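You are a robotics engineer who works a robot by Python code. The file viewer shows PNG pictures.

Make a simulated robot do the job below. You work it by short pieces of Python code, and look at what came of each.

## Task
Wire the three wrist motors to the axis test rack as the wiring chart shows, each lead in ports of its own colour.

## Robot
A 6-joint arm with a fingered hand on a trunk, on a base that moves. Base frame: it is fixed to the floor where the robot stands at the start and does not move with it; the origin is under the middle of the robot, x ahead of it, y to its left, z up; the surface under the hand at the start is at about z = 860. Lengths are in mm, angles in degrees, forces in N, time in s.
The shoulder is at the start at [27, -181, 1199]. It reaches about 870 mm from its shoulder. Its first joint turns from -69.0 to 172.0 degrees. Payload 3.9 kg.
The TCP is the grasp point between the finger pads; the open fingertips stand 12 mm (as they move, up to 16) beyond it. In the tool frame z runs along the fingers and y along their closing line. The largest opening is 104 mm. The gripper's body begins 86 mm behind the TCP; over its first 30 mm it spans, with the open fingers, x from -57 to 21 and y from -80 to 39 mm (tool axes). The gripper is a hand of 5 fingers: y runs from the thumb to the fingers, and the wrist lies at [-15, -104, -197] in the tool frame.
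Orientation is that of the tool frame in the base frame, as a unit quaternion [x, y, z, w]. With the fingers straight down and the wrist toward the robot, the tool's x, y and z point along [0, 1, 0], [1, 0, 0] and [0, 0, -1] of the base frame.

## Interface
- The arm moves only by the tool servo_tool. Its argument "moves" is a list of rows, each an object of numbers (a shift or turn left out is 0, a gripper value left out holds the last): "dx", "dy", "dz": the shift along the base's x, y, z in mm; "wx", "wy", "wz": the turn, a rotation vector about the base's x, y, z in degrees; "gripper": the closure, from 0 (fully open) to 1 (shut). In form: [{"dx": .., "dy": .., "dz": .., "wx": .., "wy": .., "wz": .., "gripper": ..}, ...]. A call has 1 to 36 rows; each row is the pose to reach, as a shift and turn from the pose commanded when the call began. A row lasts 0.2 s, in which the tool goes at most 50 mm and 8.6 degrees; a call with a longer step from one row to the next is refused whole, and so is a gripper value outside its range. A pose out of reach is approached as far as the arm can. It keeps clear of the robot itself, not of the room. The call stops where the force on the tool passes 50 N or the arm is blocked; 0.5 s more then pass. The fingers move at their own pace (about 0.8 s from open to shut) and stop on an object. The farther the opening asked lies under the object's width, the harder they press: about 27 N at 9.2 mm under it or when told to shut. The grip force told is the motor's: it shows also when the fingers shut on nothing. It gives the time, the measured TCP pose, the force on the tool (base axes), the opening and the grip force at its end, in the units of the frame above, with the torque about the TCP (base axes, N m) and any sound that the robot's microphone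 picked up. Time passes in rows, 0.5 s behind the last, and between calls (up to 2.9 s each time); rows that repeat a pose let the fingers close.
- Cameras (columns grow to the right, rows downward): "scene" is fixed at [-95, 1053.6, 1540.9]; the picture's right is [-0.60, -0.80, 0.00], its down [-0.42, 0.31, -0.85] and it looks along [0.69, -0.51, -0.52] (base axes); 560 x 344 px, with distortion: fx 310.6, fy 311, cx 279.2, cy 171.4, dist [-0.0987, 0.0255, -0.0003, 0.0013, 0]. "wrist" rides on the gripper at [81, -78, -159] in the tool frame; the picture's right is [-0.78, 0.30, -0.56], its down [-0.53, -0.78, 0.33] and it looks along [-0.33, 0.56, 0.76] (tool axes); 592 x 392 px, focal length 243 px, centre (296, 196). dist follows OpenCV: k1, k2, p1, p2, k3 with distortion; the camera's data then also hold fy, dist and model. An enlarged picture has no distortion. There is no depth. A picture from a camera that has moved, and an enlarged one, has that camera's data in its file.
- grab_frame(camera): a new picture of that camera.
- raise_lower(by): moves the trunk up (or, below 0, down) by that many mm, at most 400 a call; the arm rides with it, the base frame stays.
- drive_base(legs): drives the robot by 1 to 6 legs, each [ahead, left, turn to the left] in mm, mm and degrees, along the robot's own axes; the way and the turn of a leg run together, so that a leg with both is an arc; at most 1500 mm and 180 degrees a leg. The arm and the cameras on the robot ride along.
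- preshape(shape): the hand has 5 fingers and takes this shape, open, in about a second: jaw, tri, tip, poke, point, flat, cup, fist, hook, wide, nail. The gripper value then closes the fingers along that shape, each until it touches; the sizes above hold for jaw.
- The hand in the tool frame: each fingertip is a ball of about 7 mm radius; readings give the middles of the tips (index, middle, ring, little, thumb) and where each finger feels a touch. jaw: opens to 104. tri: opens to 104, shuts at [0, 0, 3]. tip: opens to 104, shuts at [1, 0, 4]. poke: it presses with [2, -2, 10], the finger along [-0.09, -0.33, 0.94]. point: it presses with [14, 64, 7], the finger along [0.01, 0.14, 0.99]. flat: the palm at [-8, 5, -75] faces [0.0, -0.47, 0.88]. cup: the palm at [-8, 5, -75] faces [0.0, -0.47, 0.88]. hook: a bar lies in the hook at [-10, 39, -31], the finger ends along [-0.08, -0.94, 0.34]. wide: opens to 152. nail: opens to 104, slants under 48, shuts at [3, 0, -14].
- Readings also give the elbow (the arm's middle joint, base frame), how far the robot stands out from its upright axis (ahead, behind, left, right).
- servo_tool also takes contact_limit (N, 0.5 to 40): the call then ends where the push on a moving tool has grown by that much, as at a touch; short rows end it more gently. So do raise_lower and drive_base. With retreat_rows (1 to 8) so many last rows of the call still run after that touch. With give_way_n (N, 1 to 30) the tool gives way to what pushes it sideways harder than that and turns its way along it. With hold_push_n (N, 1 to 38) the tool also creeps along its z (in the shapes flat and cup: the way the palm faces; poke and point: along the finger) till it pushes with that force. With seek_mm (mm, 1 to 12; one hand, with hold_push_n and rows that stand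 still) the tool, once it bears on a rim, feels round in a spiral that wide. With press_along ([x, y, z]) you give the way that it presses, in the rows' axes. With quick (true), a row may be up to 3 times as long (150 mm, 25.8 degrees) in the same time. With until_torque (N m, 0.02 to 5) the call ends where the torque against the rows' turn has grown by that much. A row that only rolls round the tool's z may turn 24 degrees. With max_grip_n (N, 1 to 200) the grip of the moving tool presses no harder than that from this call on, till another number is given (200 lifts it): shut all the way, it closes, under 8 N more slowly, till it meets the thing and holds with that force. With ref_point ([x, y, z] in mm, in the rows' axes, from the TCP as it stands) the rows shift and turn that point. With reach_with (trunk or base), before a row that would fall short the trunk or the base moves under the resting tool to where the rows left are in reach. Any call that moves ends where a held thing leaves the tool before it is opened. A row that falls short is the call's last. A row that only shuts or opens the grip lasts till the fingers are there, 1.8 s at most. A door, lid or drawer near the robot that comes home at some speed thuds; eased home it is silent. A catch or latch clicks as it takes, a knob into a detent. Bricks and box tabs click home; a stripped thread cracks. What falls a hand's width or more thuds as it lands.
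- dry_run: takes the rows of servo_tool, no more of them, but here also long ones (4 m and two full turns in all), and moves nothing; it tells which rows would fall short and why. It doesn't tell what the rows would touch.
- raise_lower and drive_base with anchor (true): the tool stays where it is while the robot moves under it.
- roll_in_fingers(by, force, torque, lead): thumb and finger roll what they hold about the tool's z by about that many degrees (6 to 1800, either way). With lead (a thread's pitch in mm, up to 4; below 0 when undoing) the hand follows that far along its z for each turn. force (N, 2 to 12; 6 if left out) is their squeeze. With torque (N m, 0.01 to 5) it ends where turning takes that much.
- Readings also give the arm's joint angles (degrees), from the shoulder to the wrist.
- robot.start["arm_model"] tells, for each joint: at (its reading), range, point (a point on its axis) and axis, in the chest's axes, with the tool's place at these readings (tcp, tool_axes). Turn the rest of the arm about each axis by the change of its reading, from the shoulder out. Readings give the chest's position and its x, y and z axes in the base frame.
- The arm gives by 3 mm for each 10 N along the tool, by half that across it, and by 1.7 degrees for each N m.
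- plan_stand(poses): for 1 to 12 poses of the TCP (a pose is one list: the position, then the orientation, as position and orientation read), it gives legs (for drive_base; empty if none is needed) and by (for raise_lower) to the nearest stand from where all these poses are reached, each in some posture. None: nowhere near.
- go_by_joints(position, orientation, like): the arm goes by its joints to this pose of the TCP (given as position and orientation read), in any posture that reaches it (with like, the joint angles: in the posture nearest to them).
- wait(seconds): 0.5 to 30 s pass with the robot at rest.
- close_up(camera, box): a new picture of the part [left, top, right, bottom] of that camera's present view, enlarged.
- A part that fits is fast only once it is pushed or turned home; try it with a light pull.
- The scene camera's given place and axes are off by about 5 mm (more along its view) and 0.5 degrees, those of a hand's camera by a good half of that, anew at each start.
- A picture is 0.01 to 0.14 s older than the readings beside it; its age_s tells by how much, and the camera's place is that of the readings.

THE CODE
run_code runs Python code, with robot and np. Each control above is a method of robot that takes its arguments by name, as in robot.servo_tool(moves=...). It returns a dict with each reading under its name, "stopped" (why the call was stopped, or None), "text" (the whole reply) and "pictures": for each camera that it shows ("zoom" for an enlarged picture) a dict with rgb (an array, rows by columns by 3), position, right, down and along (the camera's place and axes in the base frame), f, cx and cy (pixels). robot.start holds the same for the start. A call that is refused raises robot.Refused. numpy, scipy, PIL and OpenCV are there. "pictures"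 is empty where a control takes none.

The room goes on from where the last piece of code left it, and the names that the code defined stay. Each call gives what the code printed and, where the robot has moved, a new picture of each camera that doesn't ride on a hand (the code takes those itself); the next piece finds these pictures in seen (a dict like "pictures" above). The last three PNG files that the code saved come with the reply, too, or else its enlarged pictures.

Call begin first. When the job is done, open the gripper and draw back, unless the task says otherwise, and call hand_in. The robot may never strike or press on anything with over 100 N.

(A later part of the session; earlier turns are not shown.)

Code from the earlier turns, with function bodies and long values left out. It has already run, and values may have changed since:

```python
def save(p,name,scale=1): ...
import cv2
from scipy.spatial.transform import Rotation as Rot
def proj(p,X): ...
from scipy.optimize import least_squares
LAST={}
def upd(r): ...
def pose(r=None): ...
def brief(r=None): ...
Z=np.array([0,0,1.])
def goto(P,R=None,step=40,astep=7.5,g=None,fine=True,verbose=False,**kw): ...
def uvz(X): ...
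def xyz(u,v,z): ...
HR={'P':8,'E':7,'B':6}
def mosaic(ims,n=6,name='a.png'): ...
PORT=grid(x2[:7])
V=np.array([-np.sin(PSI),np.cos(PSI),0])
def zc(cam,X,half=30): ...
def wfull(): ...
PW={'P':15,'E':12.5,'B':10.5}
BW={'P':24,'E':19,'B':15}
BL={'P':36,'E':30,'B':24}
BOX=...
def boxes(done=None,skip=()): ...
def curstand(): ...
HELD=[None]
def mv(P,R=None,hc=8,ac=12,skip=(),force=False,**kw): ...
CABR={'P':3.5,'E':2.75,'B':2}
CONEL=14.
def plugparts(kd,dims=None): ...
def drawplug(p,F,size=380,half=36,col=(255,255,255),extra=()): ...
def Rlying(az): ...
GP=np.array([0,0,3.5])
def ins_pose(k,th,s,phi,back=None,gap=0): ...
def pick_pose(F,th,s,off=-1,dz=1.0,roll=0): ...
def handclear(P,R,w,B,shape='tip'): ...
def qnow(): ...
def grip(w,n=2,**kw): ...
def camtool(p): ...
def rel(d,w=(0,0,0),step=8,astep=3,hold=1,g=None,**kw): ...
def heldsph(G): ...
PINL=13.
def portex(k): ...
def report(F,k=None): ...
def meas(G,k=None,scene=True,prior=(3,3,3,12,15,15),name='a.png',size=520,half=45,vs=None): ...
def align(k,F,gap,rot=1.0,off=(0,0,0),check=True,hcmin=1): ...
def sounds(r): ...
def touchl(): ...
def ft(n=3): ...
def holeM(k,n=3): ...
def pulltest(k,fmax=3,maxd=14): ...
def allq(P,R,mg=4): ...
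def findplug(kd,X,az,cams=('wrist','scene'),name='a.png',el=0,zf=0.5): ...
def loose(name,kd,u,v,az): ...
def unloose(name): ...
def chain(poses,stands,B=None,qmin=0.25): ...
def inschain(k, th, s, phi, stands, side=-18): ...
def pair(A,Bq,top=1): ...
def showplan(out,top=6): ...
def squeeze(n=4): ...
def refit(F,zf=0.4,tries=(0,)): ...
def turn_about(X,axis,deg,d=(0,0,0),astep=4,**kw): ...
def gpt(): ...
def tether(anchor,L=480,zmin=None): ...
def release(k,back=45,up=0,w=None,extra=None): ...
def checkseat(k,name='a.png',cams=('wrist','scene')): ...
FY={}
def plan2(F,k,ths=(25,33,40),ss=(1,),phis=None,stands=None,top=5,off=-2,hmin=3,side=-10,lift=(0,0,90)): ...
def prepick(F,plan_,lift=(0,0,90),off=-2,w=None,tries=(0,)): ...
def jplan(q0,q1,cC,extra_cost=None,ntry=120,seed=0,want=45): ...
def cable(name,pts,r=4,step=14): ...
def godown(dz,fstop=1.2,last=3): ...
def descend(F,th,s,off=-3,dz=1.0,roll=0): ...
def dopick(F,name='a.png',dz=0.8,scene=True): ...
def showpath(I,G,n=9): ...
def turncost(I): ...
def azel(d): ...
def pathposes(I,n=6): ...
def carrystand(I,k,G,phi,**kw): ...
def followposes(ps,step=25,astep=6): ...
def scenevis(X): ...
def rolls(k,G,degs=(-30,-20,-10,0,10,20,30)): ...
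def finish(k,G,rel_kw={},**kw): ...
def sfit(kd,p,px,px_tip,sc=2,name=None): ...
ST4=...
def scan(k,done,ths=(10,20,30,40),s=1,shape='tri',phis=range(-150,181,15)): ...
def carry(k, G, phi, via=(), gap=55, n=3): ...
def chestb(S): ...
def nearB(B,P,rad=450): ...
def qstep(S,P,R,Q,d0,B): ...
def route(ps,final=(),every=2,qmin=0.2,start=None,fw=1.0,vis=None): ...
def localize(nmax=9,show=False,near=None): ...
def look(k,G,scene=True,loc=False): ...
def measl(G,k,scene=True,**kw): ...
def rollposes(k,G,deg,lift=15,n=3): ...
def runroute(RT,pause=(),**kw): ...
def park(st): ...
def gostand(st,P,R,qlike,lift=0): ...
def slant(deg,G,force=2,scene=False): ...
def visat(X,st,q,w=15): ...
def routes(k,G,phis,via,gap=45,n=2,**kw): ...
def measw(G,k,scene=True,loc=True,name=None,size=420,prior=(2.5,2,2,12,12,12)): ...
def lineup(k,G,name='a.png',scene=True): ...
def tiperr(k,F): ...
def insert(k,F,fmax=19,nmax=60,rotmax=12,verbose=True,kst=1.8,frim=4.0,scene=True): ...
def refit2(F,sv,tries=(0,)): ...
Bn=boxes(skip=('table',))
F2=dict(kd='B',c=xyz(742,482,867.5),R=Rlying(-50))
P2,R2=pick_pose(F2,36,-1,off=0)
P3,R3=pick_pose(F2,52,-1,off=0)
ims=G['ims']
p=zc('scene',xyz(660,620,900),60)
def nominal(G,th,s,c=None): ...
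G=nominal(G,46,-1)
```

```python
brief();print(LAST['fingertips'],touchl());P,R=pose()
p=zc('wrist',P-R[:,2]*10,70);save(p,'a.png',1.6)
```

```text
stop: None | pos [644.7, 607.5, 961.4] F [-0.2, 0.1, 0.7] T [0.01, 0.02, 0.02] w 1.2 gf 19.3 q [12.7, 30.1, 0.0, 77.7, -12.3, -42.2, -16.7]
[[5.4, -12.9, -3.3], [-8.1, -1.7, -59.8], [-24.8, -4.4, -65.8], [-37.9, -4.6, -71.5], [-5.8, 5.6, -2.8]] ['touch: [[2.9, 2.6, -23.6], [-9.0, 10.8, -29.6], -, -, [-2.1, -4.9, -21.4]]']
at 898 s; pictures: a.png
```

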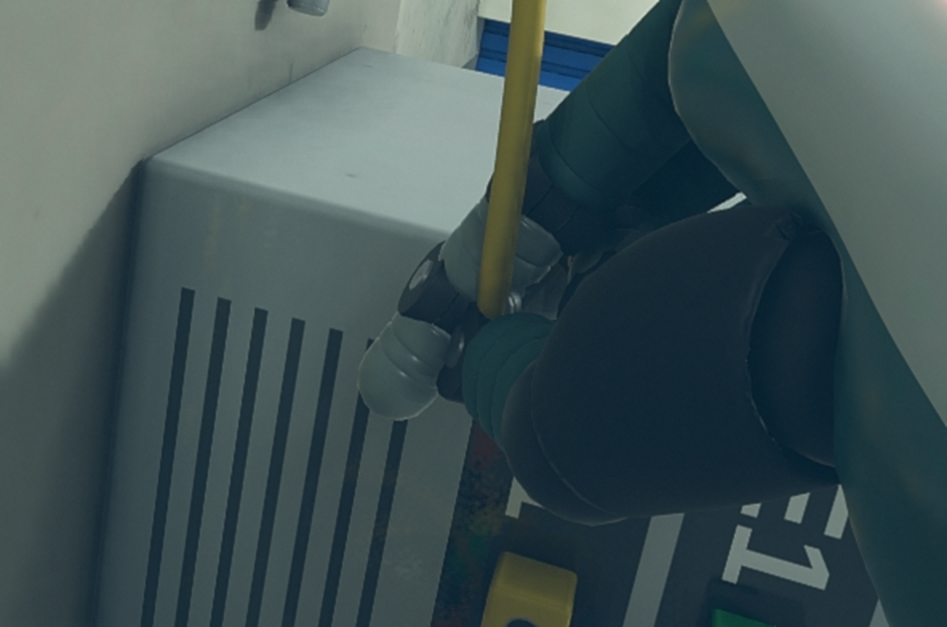

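```python
HELD[0]=None
F2=dict(kd='B',c=xyz(600,660,867.5),R=Rlying(10));P2,R2=pick_pose(F2,10,-1,off=0)
print(handclear(P2,R2,30,Bn))
followposes([(P2+Z*90,R2),(P2+Z*8,R2)],step=20);brief()
for g in (0.95,0.88,0.8,0.7,0.6): r=upd(robot.servo_tool(moves=[{'gripper':g}]*2));print(sounds(r),end='')
rel(Z*30,step=5,hold=1);P,R=pose();mv(P+Z*150-V*120,R)
p=zc('scene',xyz(620,660,880),55);save(p,'b.png',2)
```

```text
(11.9, 'Lo2b2', 2)
follow: hand 9 arm 95 self 62 sv 0.33 mg 26
stop: None | pos [474.4, 756.5, 880.5] F [0.5, 0.2, 0.2] T [-0.02, -0.02, 0.01] w 1.2 gf 19.0 q [19.3, 29.8, 0.0, 80.6, 61.7, -82.5, -77.8]
[][][][][]
at 912 s; pictures: scene, b.png
```

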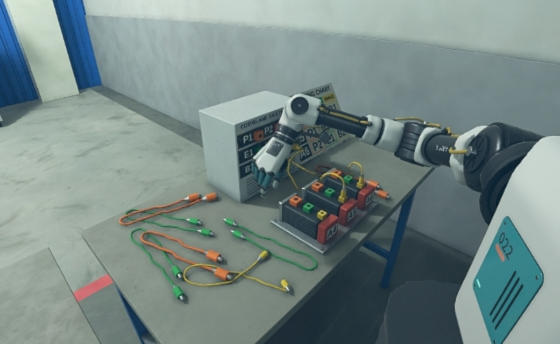

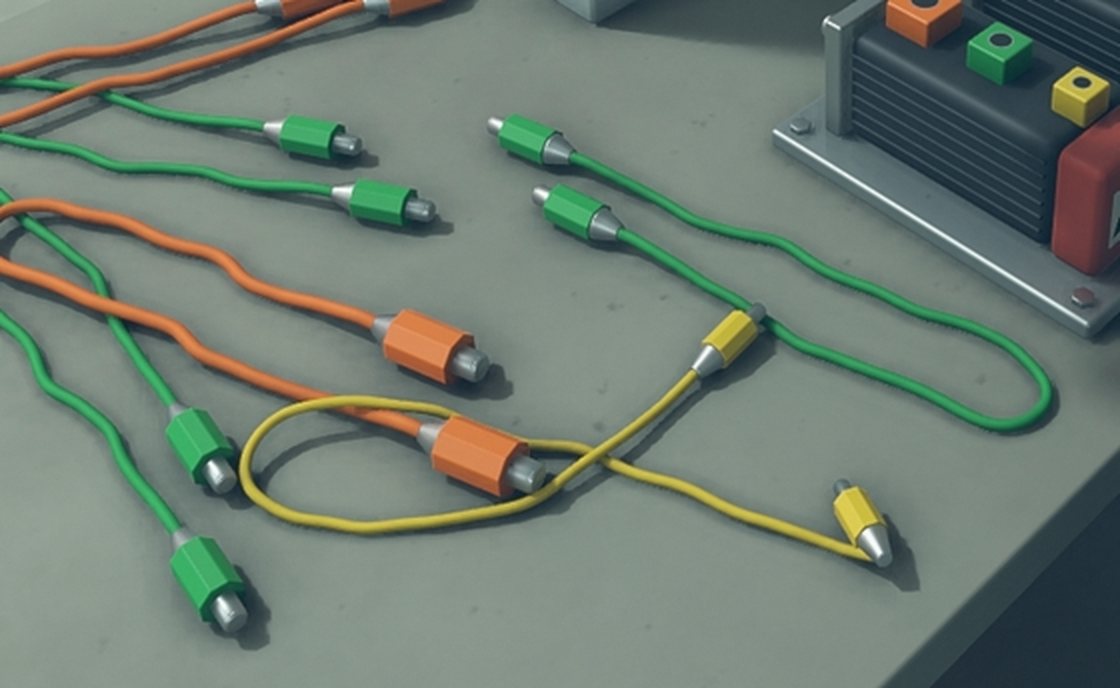

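```python
unloose('yr')
FY['ya']=sfit('B',p,(733,338),(760,310),name='a.png');FY['yb']=sfit('B',p,(860,515),(840,487))
for th in (20,30,40): print(th,[(phi,handclear(*ins_pose('A4B',th,-1,phi),22,boxes(skip=('A4B',)))[:2]) for phi in (-60,-30,0,20,40,60)])
PA=plan2(FY['ya'],'A4B',ths=(35,42),ss=(-1,),phis=(-30,0,20,40),stands=ST4,side=-5,top=8)
for sc,a,b,info in PA[:8]: print(info[:3],visat(PORT['A4B']+Z*15,b['st'],b['qs'][1]))
```

```text
plug [572.7 601.9 867.8] (-84.4, 3.8) off [0. 0. 0.] cost 10
plug [454.8 637.4 867.8] (-25.5, -9.5) off [0. 0. 0.] cost 25
20 [(-60, (-1.7, 'm4')), (-30, (1.8, 'm4')), (0, (5.2, 'm4')), (20, (-0.8, 'm4')), (40, (0.3, 'm4')), (60, (-1.9, 'm5'))]
30 [(-60, (6.0, 'm4')), (-30, (10.4, 'm4')), (0, (12.4, 'm4')), (20, (6.2, 'm4')), (40, (8.9, 'm4')), (60, (7.9, 'm5'))]
40 [(-60, (16.1, 'm4')), (-30, (20.0, 'm4')), (0, (20.9, 'm4')), (20, (16.1, 'm4')), (40, (18.8, 'm4')), (60, (13.3, 'plugA5B'))]
s -1 th 35 (50.7, 'Lo2a2', 5) 2
s -1 th 42 (45.1, 'Lo2b2', 7) 1
at 912 s; pictures: a.png
```

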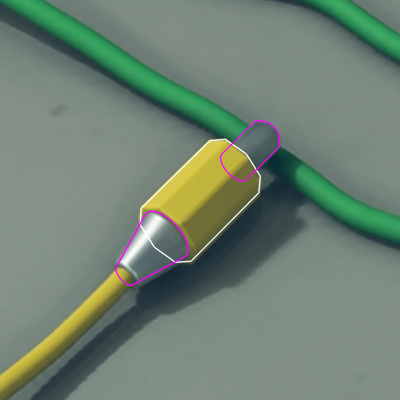

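```python
def pickslant_plan(F,s,th0,spots,th1,stands=None,w=26):
    P1,R1=pick_pose(F,th0,s,off=-1);Bn=boxes(skip=('table',));print('pick',handclear(P1,R1,w,Bn));out=[]
    for (u,v,az) in spots:
        F2=dict(kd=F['kd'],c=xyz(u,v,867.5),R=Rlying(az));P2,R2=pick_pose(F2,th0,s,off=-1);P3,R3=pick_pose(F2,th1,s,off=-1)
        hc=min(handclear(P2,R2,14,Bn),handclear(P3,R3,14,Bn));A=chain([(P1+Z*80,R1),(P1,R1),(P2+Z*8,R2),(P3,R3),(P3+Z*90,R3)],stands or ST4,qmin=0.2) if hc[0]>3 else []
        A.sort(key=lambda a:-min(a['qual'],0.9)+np.abs(a['qs'][0]-qnow()).max()/500+np.linalg.norm((np.array(a['st'])-curstand())*[1,1,4,1])/3000)
        print((u,v,az),hc,len(A),[(a['st'],round(a['qual'],2),a['qs'][-1].round().tolist()) for a in A[:2]])
        out.append(dict(A=A,P1=P1,R1=R1,P2=P2,R2=R2,P3=P3,R3=R3,s=s,th0=th0,th1=th1))
    return out
loose('yb','B',455,637,-25)
PS=pickslant_plan(FY['ya'],-1,5,[(575,620,-45),(570,625,-20),(570,625,0)],45)
```

```text
pick (61.9, 'Lg3b0', 4)
(575, 620, -45) (27.6, 'Lo2b2', 5) 3 [((0, 800, 30, 1340), np.float64(0.35), [-14.0, 29.0, 116.0, -11.0, -58.0, -9.0]), ((0, 725, 30, 1200), np.float64(0.32), [-38.0, 119.0, 136.0, 8.0, -68.0, 73.0])]
(570, 625, -20) (33.8, 'Lyb2', 13) 2 [((0, 800, 30, 1340), np.float64(0.76), [-31.0, 54.0, 117.0, 3.0, -31.0, -5.0]), ((0, 725, 30, 1270), np.float64(0.57), [-12.0, 38.0, 130.0, 13.0, -59.0, -28.0])]
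(570, 625, 0) (43.5, 'Lyb2', 7) 0 []
at 912 s; pictures: none, as the robot has not moved
```

```python
import inspect,time
p=wfull();save(p,'a.png',2)
ps=robot.grab_frame(camera='scene')['pictures']['scene'];save(ps,'b.png',2.5)
print(curstand(),uvz(pose()[0]),LAST['grip_width'],LAST['shape'],qnow())
print([k for k in BOX if k[0] not in 'CL'])
print(GP,BW,BL,PW,PINL)
```

```text
(np.float64(1.7917340726200732), np.float64(723.1305205071993), np.float64(29.591306257963065), 1341.4) [ 599.9  541.9 1061.4] 41.4 tip [ 12.4  67.5  96.   98.  -80.2 -67.1]
['table', 'table2', 'rack', 'plate', 'chart', 'chart2', 'm4', 'f4', 's4', 'm5', 'f5', 's5', 'm6', 'f6', 's6', 'P1', 'P2', 'P3', 'E1', 'E2', 'E3', 'B1', 'B2', 'B3', 'A4P', 'A4E', 'A4B', 'A5P', 'A5E', 'A5B', 'A6P', 'A6E', 'A6B', 'wall']
[0.  0.  3.5] {'P': 24, 'E': 19, 'B': 15} {'P': 36, 'E': 28, 'B': 24} {'P': 15, 'E': 12.5, 'B': 10.5} 13.0
at 912 s; pictures: a.png, b.png
```

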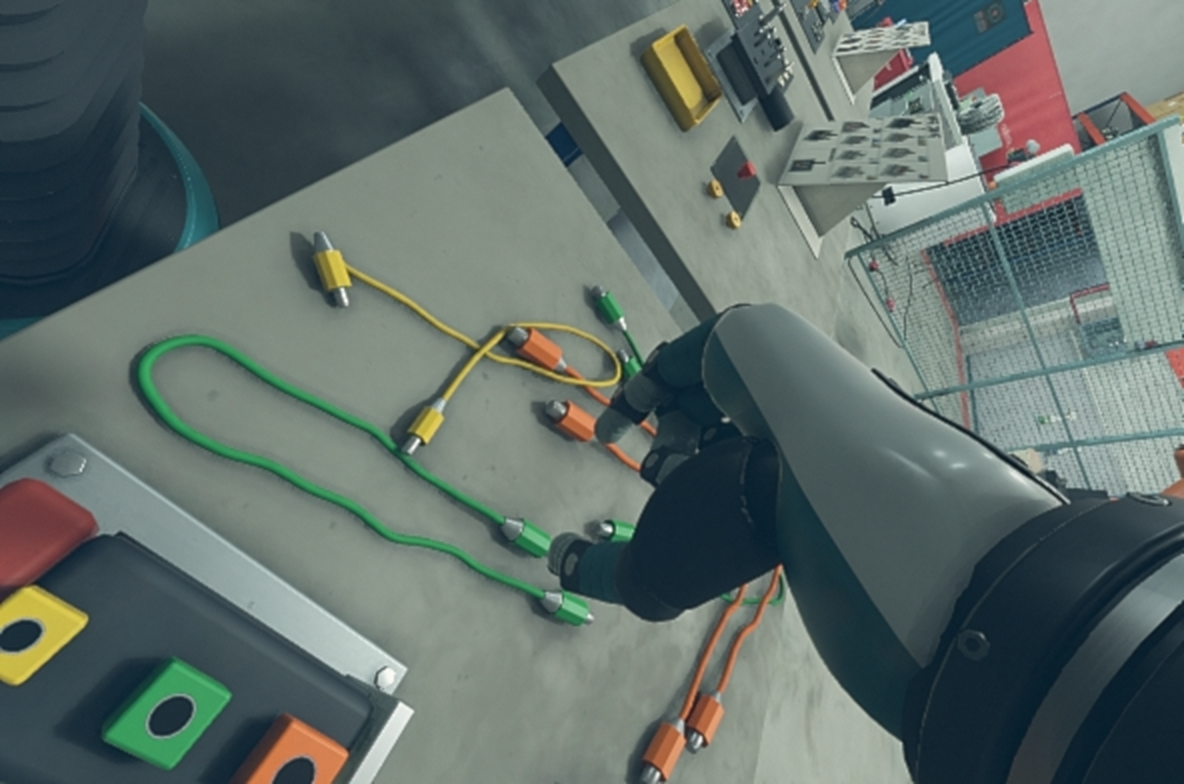

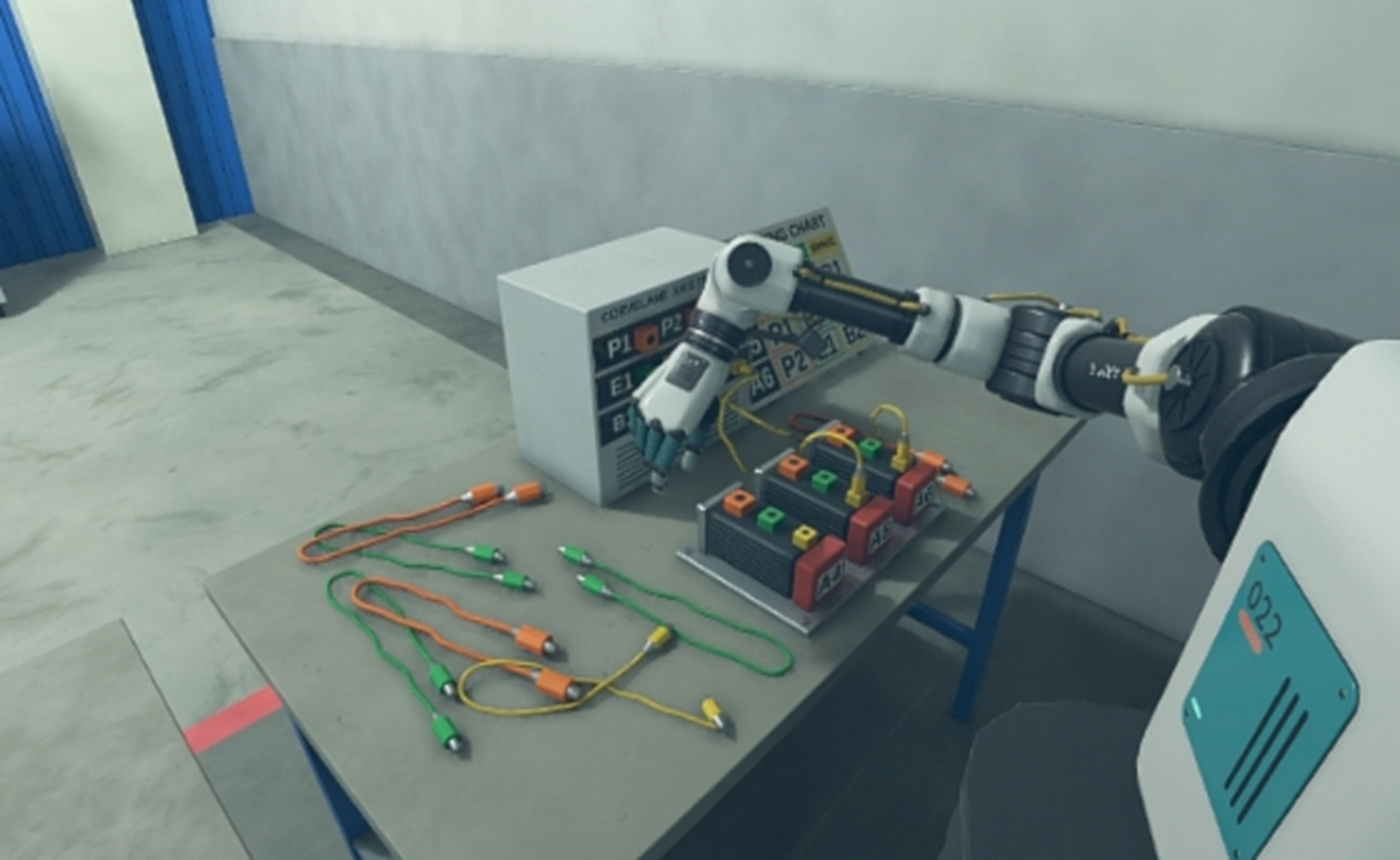

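```python
pl=PS[1];a=pl['A'][0]
grip(26)
gostand(a['st'],pl['P1']+Z*80,pl['R1'],a['qs'][0])
mv(pl['P1']+Z*22,pl['R1'],hc=1,skip=('table',));upd(robot.wait(seconds=0.5))
F=refit(FY['ya']);p=wfull();save(p,'b.png',2);mosaic(F['ims'])
print(curstand(),qnow())
```

```text
stand [  -1.2  797.7   30.1 1341.6]
path n 24 bad 0 hand 78 arm 174 self 149 sv 0.17 uvz [572. 597. 951.] [ 597.  624. 1064.] q [-11.  47. 114.  17. -71.  44.]
refit [571.8 601.7 868. ] (-83.7, 1.7) d [ 0.1 -0.9  0.2  4.2 -1.7  0.8] cost 6
(np.float64(-1.1684652028573985), np.float64(797.5330555463327), np.float64(30.091306257963065), 1341.6) [-10.6  37.6 105.6  10.4 -63.9  38.1]
at 922 s; pictures: scene, b.png, a.png
```

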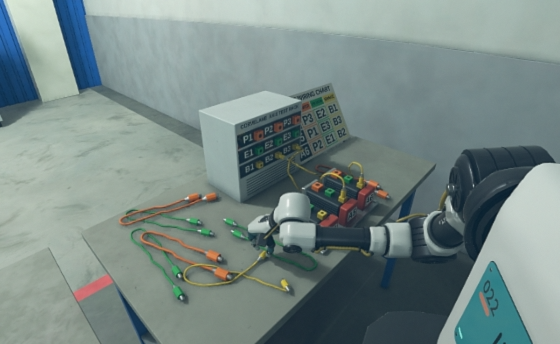

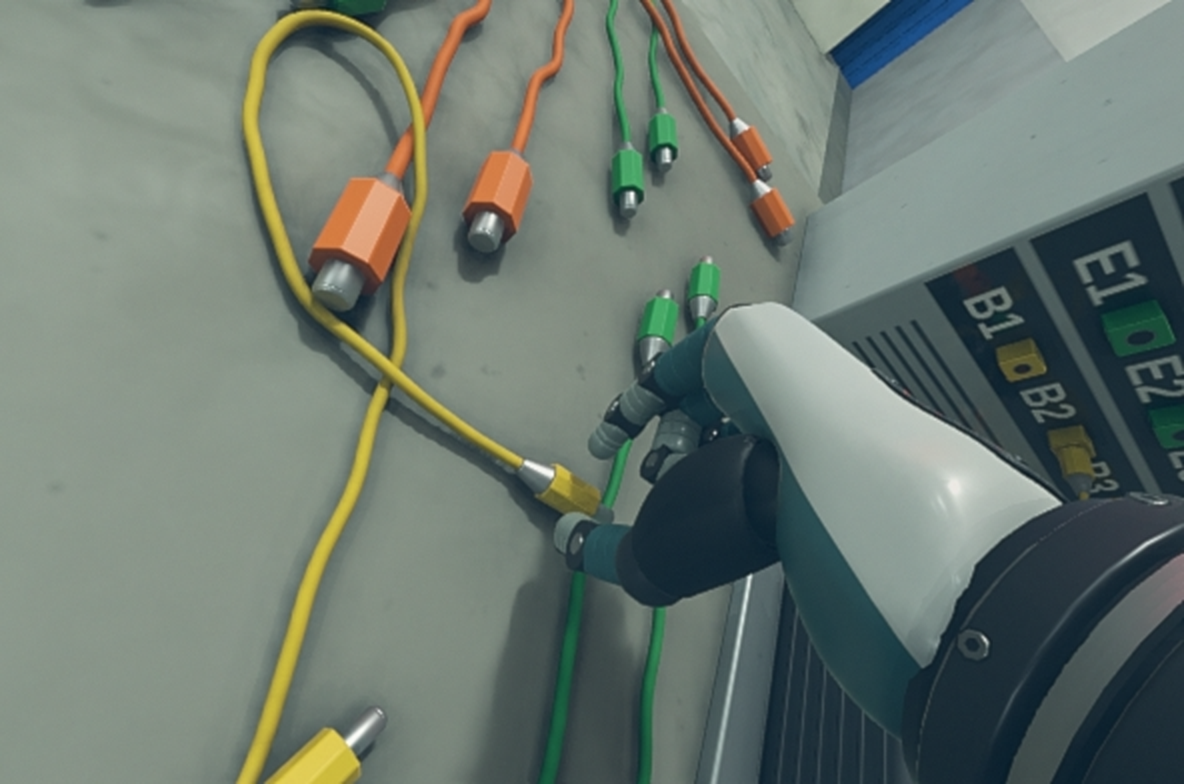

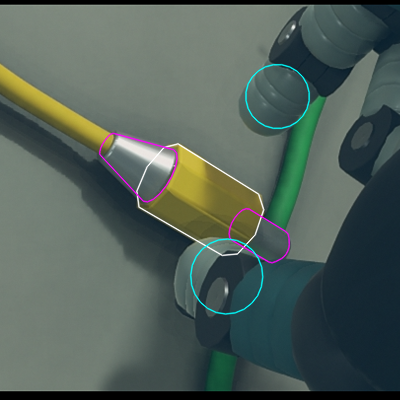

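```python
P,R=descend(F,5,-1,off=-1,dz=0.8);squeeze()
T=np.array(LAST['fingertips']);print('sep',np.linalg.norm(T[0]-T[4]))
G=meas(F,None,name='a.png',size=500,scene=True);print(uvz(G['c']),azel(G['R'][:,0]),G['ct'])
```

```text
down: z 873.5 (aim 871.8) left 0.0 F [0.3 0.3 0.2] 
  grip w 11.0 gf 26.6 F [0.7, 0.0, -0.8] [0.9, 13.8, 3.6] [-0.3, -9.8, 1.7] ['touch: [[1.6, 10.4, 3.1], -, -, -, [0.5, -5.0, 2.8]]']
sep 23.70675009359149
in hand c [0.8 1.5 3.5] theta 4.7 side 3.8 | sd [0.7 0.6 1.2 2.5 0.8 0.6] cost 98
[574.7 604.9 869.4] (-80.0, 0.4) [0.8 1.5 3.5]
at 930 s; pictures: scene, a.png
```

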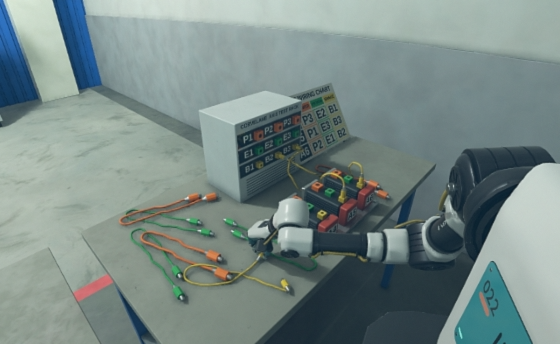

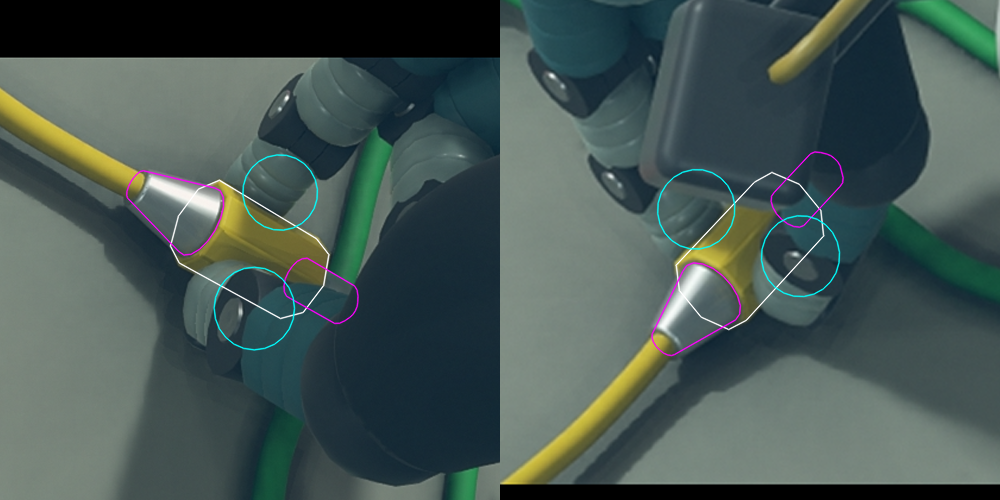

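```python
rel([0,0,8],hold=1,step=4)
goto(pl['P2']+Z*9.5,pl['R2'],step=8,astep=4)
left=godown(9.0);print(left,LAST['mean force'],LAST['grip_width'],LAST['grasp_force'],LAST['fingertips'][0],LAST['fingertips'][4])
G=meas(G,None,name='a.png',size=500,scene=True);print(uvz(G['c']),azel(G['R'][:,0]),G['ct'])
```

```text
0 [0.15, -0.26, 1.61] 11.4 26.6 [0.8, 12.8, 3.5] [0.3, -9.5, 1.8]
in hand c [-1.3  3.2  7.3] theta 3.8 side 0.4 | sd [0.7 0.5 0.9 2.3 0.6 0.5] cost 98
[571.9 629.3 865.5] (-19.3, 1.0) [-1.3  3.2  7.3]
at 938 s; pictures: scene, a.png
```

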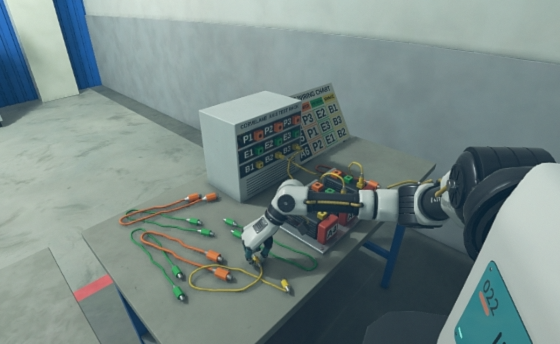

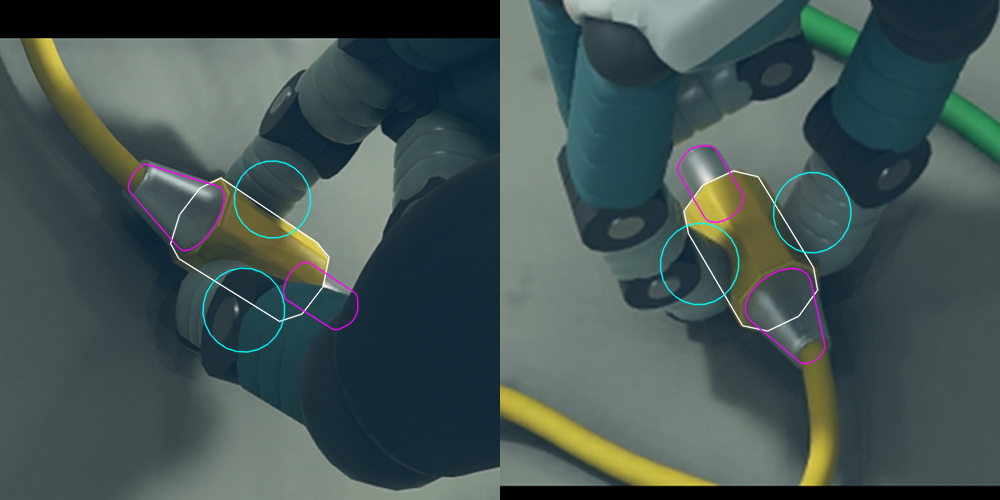

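```python
G=nominal(G,4,-1,c=np.array([-0.5,1.8,4.5]))
G2=slant(40,G,scene=True)
mosaic(G2['ims'],name='b.png')
upd(robot.servo_tool(moves=[{'gripper':1}]*4,max_grip_n=14));upd(robot.wait(seconds=1));print(LAST['grip_width'],LAST['grasp_force'],LAST['mean force'],LAST['fingertips'][0],LAST['fingertips'][4],touchl())
G=meas(G2,None,name='a.png',size=500,scene=True);print(uvz(G['c']),azel(G['R'][:,0]),G['ct'])
```

```text
slanted F [-0.28, -0.22, 3.1] gf 2.2
in hand c [0.4 1.9 5.7] theta 47.2 side -0.6 | sd [1.8 0.8 0.5 3.5 0.8 1.4] cost 25
[569.4 627.2 866.9] (-20.8, -2.5)
10.7 13.7 [0.01, 0.24, 1.56] [0.1, 13.2, 4.1] [-0.2, -10.6, 3.0] ['touch: [[1.0, 9.9, 3.3], -, -, -, [-0.8, -8.0, 3.8]]']
in hand c [0.3 1.9 6.3] theta 46.3 side -0.4 | sd [1.9 0.8 0.6 3.7 0.9 1.5] cost 27
[569.9 627.2 866.6] (-20.6, -1.5) [0.3 1.9 6.3]
at 948 s; pictures: scene, b.png, a.png
```

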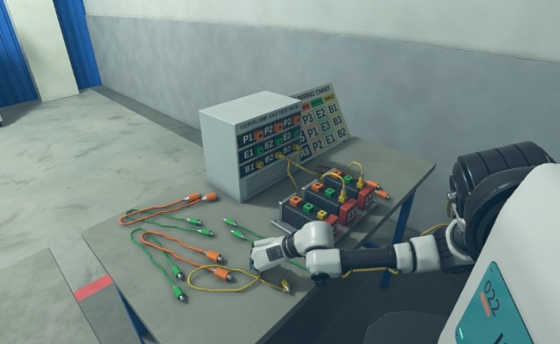

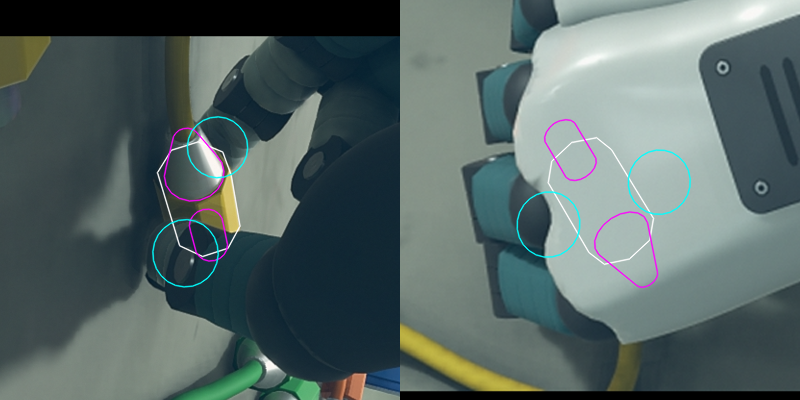

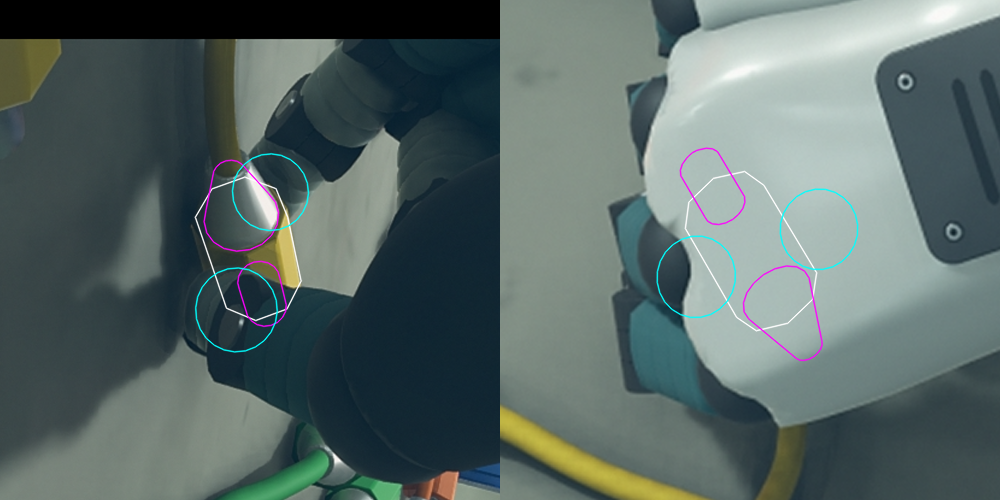

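```python
upd(robot.servo_tool(moves=[{'gripper':1}]*4,max_grip_n=22));upd(robot.wait(seconds=1.5));print(LAST['grip_width'],LAST['grasp_force'],LAST['mean force'],LAST['fingertips'][0],LAST['fingertips'][4],touchl())
T=np.array(LAST['fingertips']);sep=np.linalg.norm(T[0]-T[4]);print(sep)
if sep>21.5:
    rel([0,0,15],hold=2,step=5)
    G=meas(G,None,name='a.png',size=500,scene=False);print(uvz(G['c']),azel(G['R'][:,0]),G['ct'],LAST['fingertips'][0],LAST['fingertips'][4])
    RTs=routes('A4B',G,(-60,-30,0,20,40,60),via=[(545,600,960),(510,500,1030)])
```

```text
11.3 21.9 [0.28, 0.46, 2.25] [0.6, 12.8, 2.5] [1.4, -10.1, 3.3] ['touch: [[1.8, 10.5, 3.6], -, -, -, [0.0, -6.8, 3.0]]']
22.927930565142592
in hand c [1.9 5.7 6. ] theta 40.4 side 25.1 | sd [2.1 0.9 0.8 3.  1.4 0.7] cost 28
[569.1 632.1 877.8] (5.0, 3.8) [1.9 5.7 6. ] [0.6, 12.8, 2.5] [0.6, -11.7, 3.6]
carry phi -60 turn 136 hand (45.0, 'A4B', 50)
route dies at 3
carry phi -30 turn 155 hand (45.0, 'A4B', 50)
route dies at 3
carry phi 0 turn 175 hand (45.0, 'A4B', 50)
route dies at 4
carry phi 20 turn 171 hand (45.0, 'A4B', 50)
route 1.00 path 0.56 final 1.28 [(0, [-40.0, 725.0, 30.0, 1340.0]), (2, [-40.0, 800.0, 15.0, 1340.0]), (4, [20.0, 800.0, 0.0, 1340.0])] [ -9.  38. 112.  21. -58. 114.]
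   home (11.7, 'm4', 31) seen True
carry phi 40 turn 158 hand (45.0, 'A4B', 50)
route dies at 3
carry phi 60 turn 144 hand (25.5, 'CA5B_1', 28)
route dies at 3
at 952 s; pictures: scene, a.png
```

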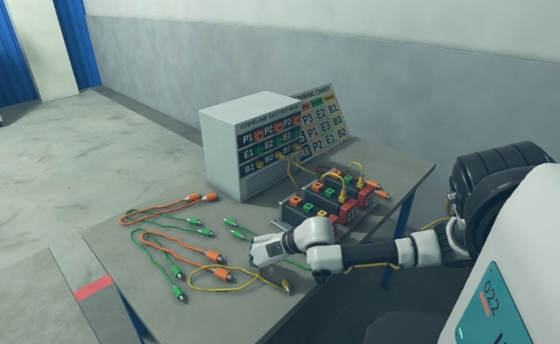

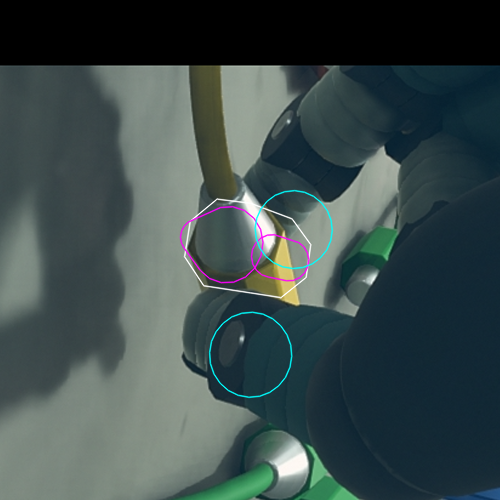

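```python
G=nominal(G,44,-1,c=np.array([0.5,1.0,5.0]));HELD[0]=heldsph(G)
RTs=routes('A4B',G,(-45,-30,-15,0,10,20,30,45),via=[(545,600,960),(510,500,1030)])
```

```text
carry phi -45 turn 163 hand (45.0, 'A4B', 50)
route dies at 3
carry phi -30 turn 173 hand (45.0, 'A4B', 50)
route dies at 3
carry phi -15 turn 176 hand (45.0, 'A4B', 50)
route 0.48 path 0.21 final 0.82 [(4, [-40.0, 725.0, 30.0, 1340.0]), (6, [80.0, 800.0, 15.0, 1340.0])] [-23.  25. 118. -33. -90. 146.]
   home (20.6, 'm4', 8) seen False
carry phi 0 turn 166 hand (45.0, 'A4B', 50)
route 1.26 path 0.68 final 1.49 [(2, [-40.0, 725.0, 30.0, 1340.0]), (4, [-40.0, 800.0, 15.0, 1340.0])] [ -9.  31. 104. -23. -74. 135.]
   home (20.6, 'm4', 8) seen False
carry phi 10 turn 159 hand (45.0, 'A4B', 50)
route 1.34 path 0.67 final 1.10 [(2, [-40.0, 725.0, 30.0, 1340.0]), (4, [-40.0, 800.0, 15.0, 1340.0]), (6, [-40.0, 650.0, 30.0, 1340.0])] [-20.  27. 116. -30. -82. 140.]
   home (20.6, 'm4', 8) seen True
carry phi 20 turn 152 hand (45.0, 'A4B', 50)
route 1.12 path 0.38 final 1.03 [(2, [20.0, 800.0, 15.0, 1340.0]), (4, [-40.0, 650.0, 30.0, 1340.0])] [-28.  36. 118. -25. -73. 143.]
   home (20.4, 'm4', 31) seen True
carry phi 30 turn 145 hand (45.0, 'A4B', 50)
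route 1.01 path 0.56 final 1.33 [(0, [-40.0, 725.0, 30.0, 1340.0]), (2, [-40.0, 800.0, 15.0, 1340.0]), (4, [-40.0, 725.0, 15.0, 1340.0])] [-18.  37. 111. -12. -52. 120.]
   home (20.6, 'm4', 8) seen True
carry phi 45 turn 136 hand (45.0, 'A4B', 50)
route dies at 3
at 952 s; pictures: none, as the robot has not moved
```

```python
RT=RTs[30];runroute(RT)
print(LAST['fingertips'][0],LAST['fingertips'][4],LAST['grasp_force'],touchl())
upd(robot.wait(seconds=1.5))
G=measw(G,'A4B',True,loc=False,prior=(3,3,3,12,18,18),name='a.png')
```

```text
stand [ -41.2  727.6   30.3 1340.6]
stop: None | pos [446.0, 718.0, 885.3] F [0.2, -0.7, -0.3] T [0.0, 0.01, -0.02] w 10.5 gf 22.3 q [-6.7, 21.8, 0.0, 101.5, 11.7, -39.1, -46.8]
follow: hand 15 arm 90 self 18 sv 0.28 mg 32
stand [ -41.   799.5   14.8 1340.9]
stop: None | pos [430.1, 687.9, 960.4] F [-0.8, -0.5, -0.3] T [0.0, 0.0, -0.02] w 10.5 gf 21.7 q [-2.8, 22.0, 0.0, 108.9, 14.4, -40.8, -17.0]
follow: hand 74 arm 132 self 20 sv 0.14 mg 28
stand [ -38.7  722.4   15.2 1340.9]
stop: None | pos [413.3, 581.6, 1030.8] F [1.0, 0.4, -0.9] T [-0.02, 0.03, -0.02] w 10.4 gf 21.7 q [-9.0, 25.6, 0.0, 120.7, -11.2, -54.8, 65.0]
follow: hand 45 arm 162 self 39 sv 0.16 mg 23
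[0.8, 12.7, 4.0] [-0.3, -11.0, 3.1] 21.9 ['touch: [[1.6, 9.2, 2.5], -, -, -, [-0.7, -7.4, 2.8]]']
in hand c [0.5 0.  6.4] theta 38.6 side -1.7 | sd [1.3 0.7 0.5 2.3 0.7 1. ] cost 63
  tip-port uvz [-4.1  2.1 41.6] axis [-10.  -2. -99.] tilt 5.8
    off [-0.1  2.  -2.2]
at 971 s; pictures: scene, a.png
```

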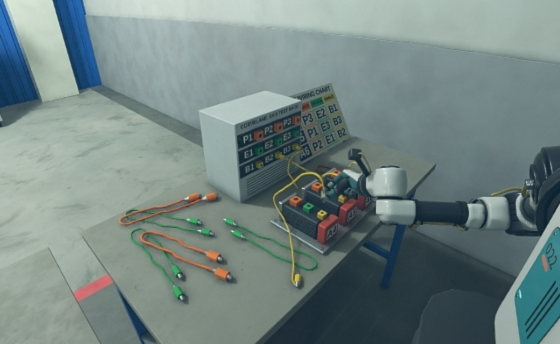

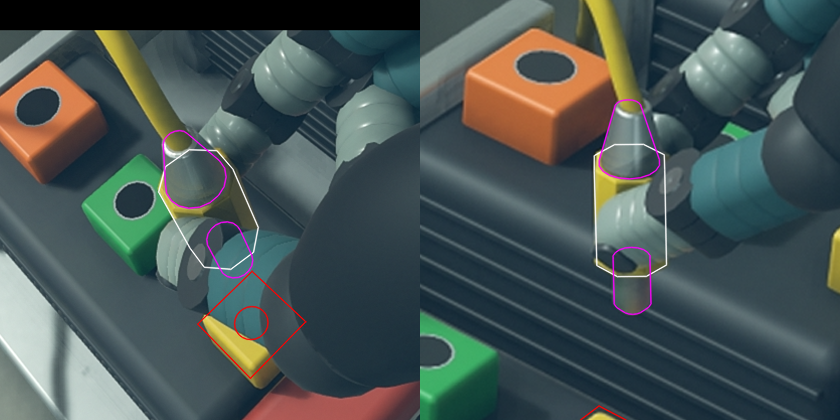

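```python
G=lineup('A4B',G)
```

```text
in hand c [0.3 0.2 6.8] theta 38.6 side -1.6 | sd [1.2 0.8 0.5 2.3 0.6 1. ] cost 62
  tip-port uvz [-3.9  1.8 41.3] axis [-10.  -2. -99.] tilt 5.8
    off [-0.1  1.9 -2. ]
  align turn 5.8 shift [  1.   -2.5 -23.7] | home: hand (17.6, 'm4', 32) arm 110 mg 30 sv 0.22
in hand c [1.8 0.5 8.6] theta 42.2 side -14.1 | sd [1.2 0.8 0.5 2.3 0.7 1. ] cost 91
  tip-port uvz [-0.3  5.2 19.1] axis [ -6.  22. -97.] tilt 12.9
    off [-1.3 -0.3 -0.8]
  align turn 12.9 shift [ -1.3   1.1 -12.3] | home: hand (18.5, 'm4', 8) arm 108 mg 34 sv 0.27
  loc ['A4E', 'A4P', 'P1', 'E1', 'B1', 'P2', 'E2', 'P3', 'E3'] tcp shift [-1.   1.6 -1.4] sd [0.3 0.5 0.6] rms 0.04
in hand c [ 1.2 -0.3  3.4] theta 40.4 side 1.6 | sd [1.  0.9 0.7 2.4 1.  1.3] cost 29
  tip-port uvz [-0.2 -3.6  8.7] axis [ 11. -24. -96.] tilt 15.6
    off [ 1.1  1.4 -0.7]
at 974 s; pictures: scene, a.png
```

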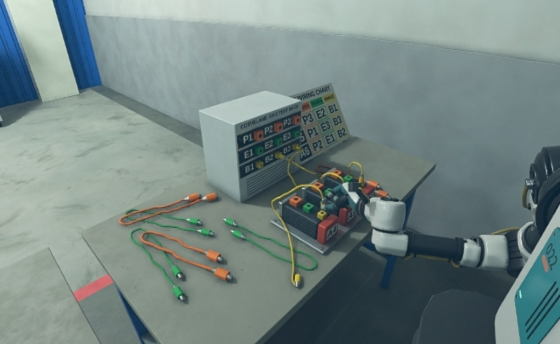

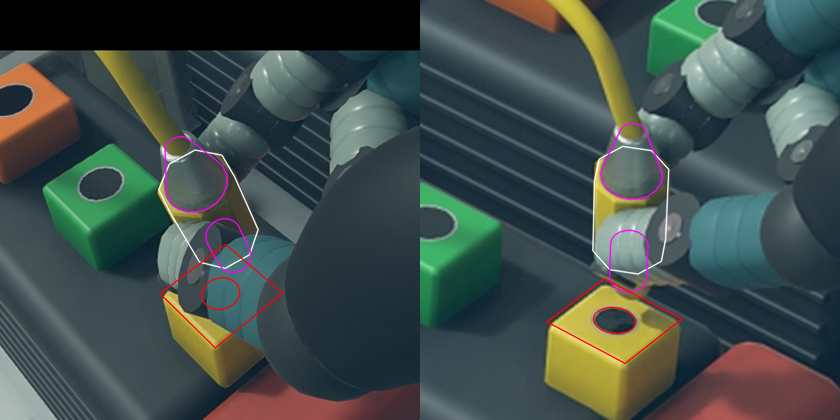

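```python
G=nominal(G,39.5,-1,c=np.array([0.6,0.0,5.3]));G['c']=G['Pc']+G['Rc']@G['ct'];G['R']=G['Rc']@G['Rt']
align('A4B',G,10)
G=measw(G,'A4B',True,loc=True,prior=(2,1.2,2,10,8,3),name='a.png',size=700)
```

```text
align turn 14.1 shift [ 2.1 -3.   3.7] | home: hand (16.9, 'm4', 32) arm 110 mg 31 sv 0.24
  loc ['A4E', 'A4P', 'A5P', 'P1', 'E1', 'P2', 'B1', 'E2', 'A6E'] tcp shift [-0.5  1.6 -0.9] sd [0.3 0.4 0.3] rms 0.04
in hand c [ 1.3 -0.3  4. ] theta 40.3 side 4.4 | sd [1.  0.6 0.5 2.1 0.7 0.9] cost 47
  tip-port uvz [ 1.8 -2.2 12.2] axis [   5.   -6. -100.] tilt 4.6
    off [ 1.4  0.6 -0. ]
at 977 s; pictures: scene, a.png
```

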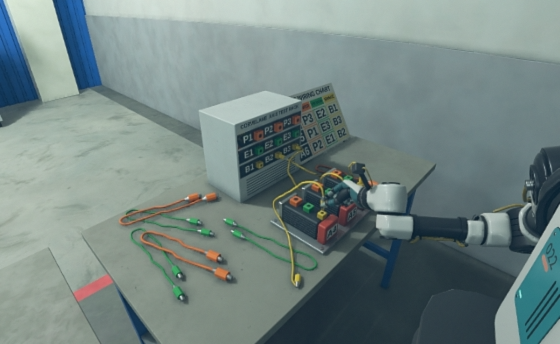

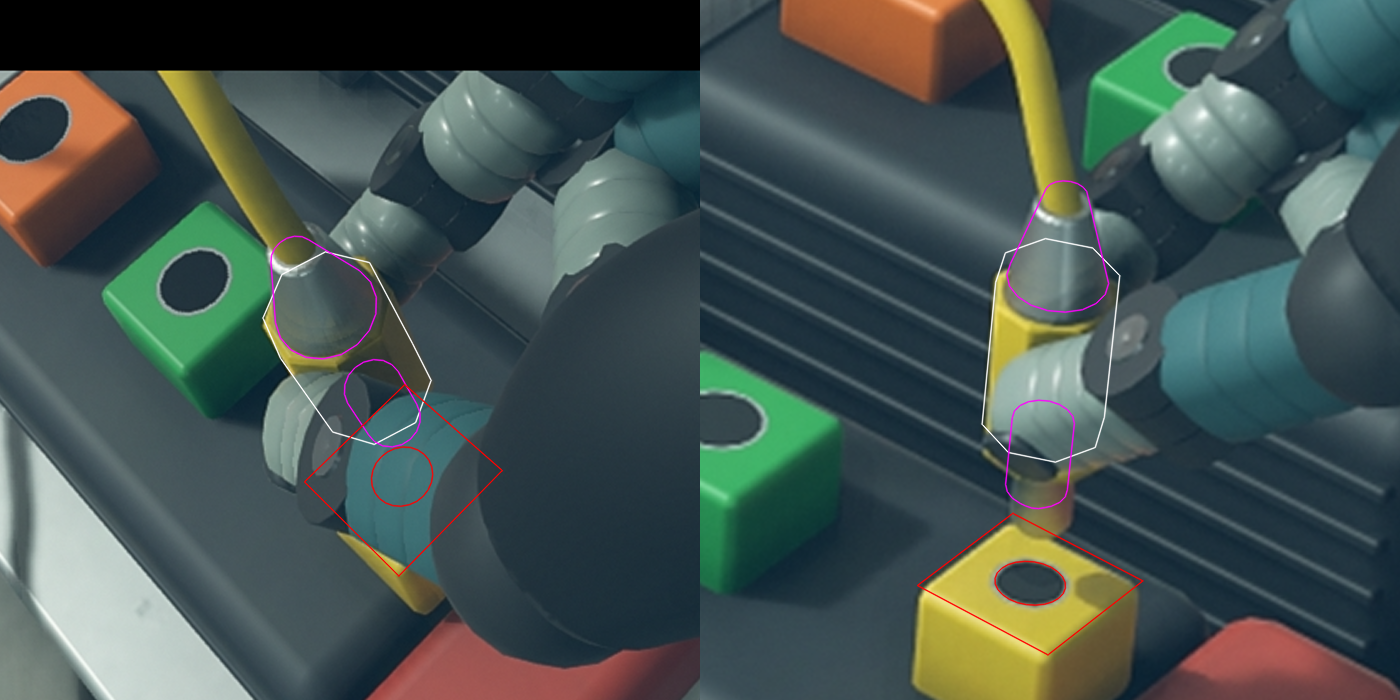

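```python
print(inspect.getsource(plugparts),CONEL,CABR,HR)
def cropv(p,X,size=700,half=32):
    k=p['f']/((X-p['position'])@p['along']);u,v=proj(p,X);sc=size/(2*half*k)
    M=np.array([[sc,0,size/2-(u-0.5)*sc],[0,sc,size/2-(v-0.5)*sc]]);im=cv2.warpAffine(np.asarray(p['rgb']),M,(size,size),flags=cv2.INTER_CUBIC)
    im=(255*(im/255.)**0.75).astype('uint8')
    q=dict(p,rgb=im,f=p['f']*sc,cx=(p['cx']-u)*sc+size/2,cy=(p['cy']-v)*sc+size/2);q.pop('kill',None);return q
def ticks(im,st=50):
    im=im.copy()
    for t in range(0,im.shape[1],st):
        cv2.line(im,(t,0),(t,7),(255,255,255),1);cv2.line(im,(0,t),(7,t),(255,255,255),1)
    return im
CV=[cropv(p,G['c']-Z*3) for p in G['vs']]
mosaic([q['rgb'] for q in CV])
for q in CV: print(proj(q,G['c']-G['R'][:,0]*(12+CONEL)),proj(q,G['c']+G['R'][:,0]*25),proj(q,PORT['A4B']))
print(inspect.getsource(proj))
```

```text
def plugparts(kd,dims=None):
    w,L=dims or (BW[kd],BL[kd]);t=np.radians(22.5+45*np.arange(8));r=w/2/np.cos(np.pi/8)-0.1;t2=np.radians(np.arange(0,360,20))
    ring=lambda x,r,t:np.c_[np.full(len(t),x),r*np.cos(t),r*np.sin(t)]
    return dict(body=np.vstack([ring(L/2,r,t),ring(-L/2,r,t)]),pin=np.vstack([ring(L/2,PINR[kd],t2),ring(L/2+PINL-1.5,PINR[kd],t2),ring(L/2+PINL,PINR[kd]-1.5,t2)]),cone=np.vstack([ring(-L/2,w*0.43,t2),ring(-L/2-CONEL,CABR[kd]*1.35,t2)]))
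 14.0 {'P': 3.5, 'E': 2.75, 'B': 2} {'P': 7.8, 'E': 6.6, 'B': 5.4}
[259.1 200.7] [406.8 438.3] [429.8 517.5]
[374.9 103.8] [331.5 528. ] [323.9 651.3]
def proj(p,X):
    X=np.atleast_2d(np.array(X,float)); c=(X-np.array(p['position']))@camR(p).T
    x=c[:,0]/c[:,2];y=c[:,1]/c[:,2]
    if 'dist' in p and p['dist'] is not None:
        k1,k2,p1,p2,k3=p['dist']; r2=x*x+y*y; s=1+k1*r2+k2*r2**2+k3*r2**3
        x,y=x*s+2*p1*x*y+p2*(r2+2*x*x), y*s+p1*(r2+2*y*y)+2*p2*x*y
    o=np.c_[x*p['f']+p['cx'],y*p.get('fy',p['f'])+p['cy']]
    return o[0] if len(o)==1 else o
at 977 s; pictures: a.png
```

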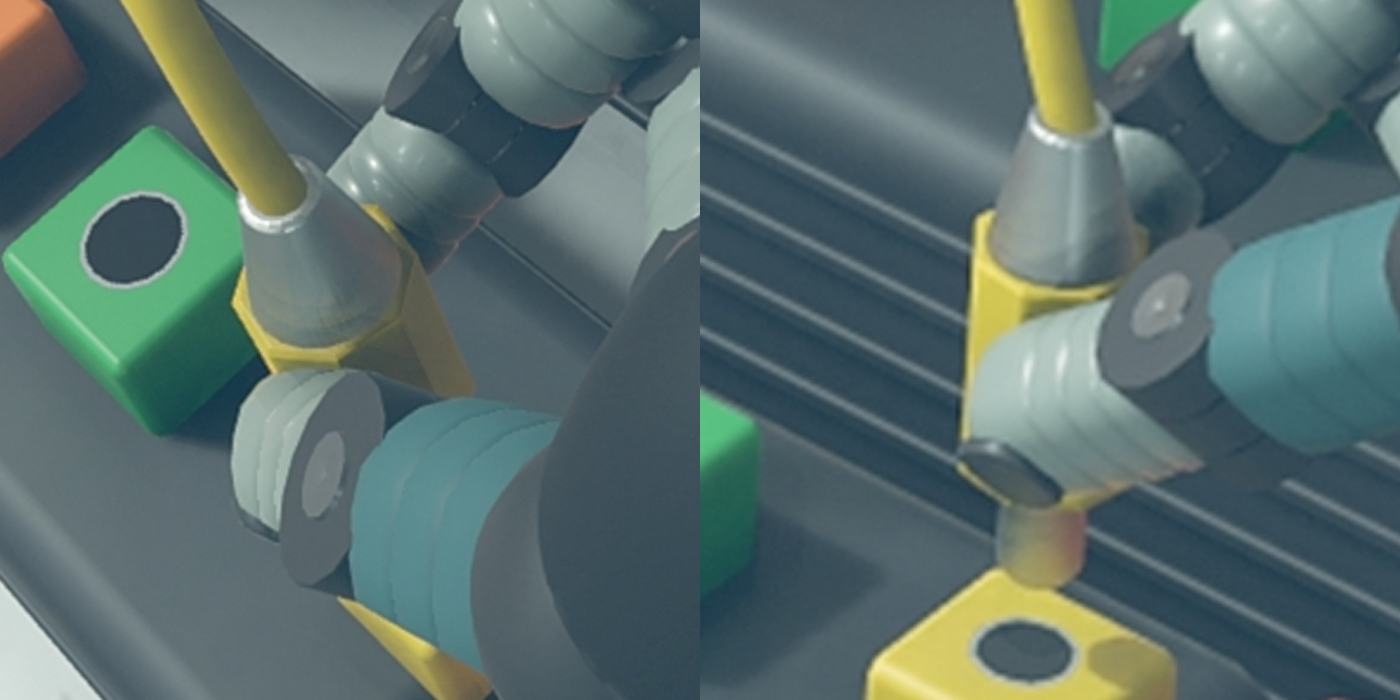

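```python
def manfit(G,CV,pts,k=None,name='a.png',offsd=0.5,sidesd=4):
    kd=G['kd'];T={'top':-BL[kd]/2-CONEL,'base':-BL[kd]/2,'face':BL[kd]/2,'tip':BL[kd]/2+PINL}
    Pc,Rc=camtool(G['vs'][0]);c0=G['c'];R0_=G['R']
    def st(x): return c0+x[:3],R0_@Rot.from_rotvec(np.radians([0,x[3],x[4]])).as_matrix()
    def rf(x):
        c,R=st(x);o=[]
        for vi,nm,u,v,sd in pts:
            X=c+R[:,0]*T[nm]-(x[5:8] if vi==0 else 0);kk=CV[vi]['f']/((X-CV[vi]['position'])@CV[vi]['along']);o+=list((proj(CV[vi],X)-[u,v])/kk/sd)
        return np.r_[o,x[:3]/10,x[3]/20,x[4]/20,x[5:8]/offsd,np.degrees(np.arcsin(R[:,0]@Rc[:,1]))/sidesd]
    s=least_squares(rf,np.zeros(8));c,R=st(s.x);F=dict(G,c=c,R=R,off=s.x[5:8],Pc=Pc+s.x[5:8],Rc=Rc,cost=s.cost,sd=np.sqrt(np.diag(np.linalg.inv(s.jac.T@s.jac)))[:5])
    F['ct']=Rc.T@(c-F['Pc']);F['Rt']=Rc.T@R;report(F,k);print('   res',s.fun[:2*len(pts)].round(1),'off',uvz(F['off']))
    if name: mosaic([drawplug(q,dict(F,c=c-(F['off'] if i==0 else 0)),600,36,extra=portex(k) if k else ()) for i,q in enumerate(CV)],name=name)
    HELD[0]=heldsph(F);return F
Gm=manfit(G,CV,[(0,'top',280,194,0.3),(0,'base',323,278,0.7),(1,'top',369,122,0.3),(1,'base',365,241,0.5),(1,'tip',342,571,0.3)],'A4B')
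```

```text
in hand c [-1.2  1.1  7.4] theta 38.3 side 0.1 | sd [0.7 0.7 0.7 0.5 0.7] cost 1
  tip-port uvz [ 0.3 -2.3  8. ] axis [  -2.   -2. -100.] tilt 1.4
   res [-0.1 -0.   0.3  0.1  0.3 -0.5 -0.5  1.   0.  -0.2] off [-0.  0. -0.]
at 977 s; pictures: a.png
```

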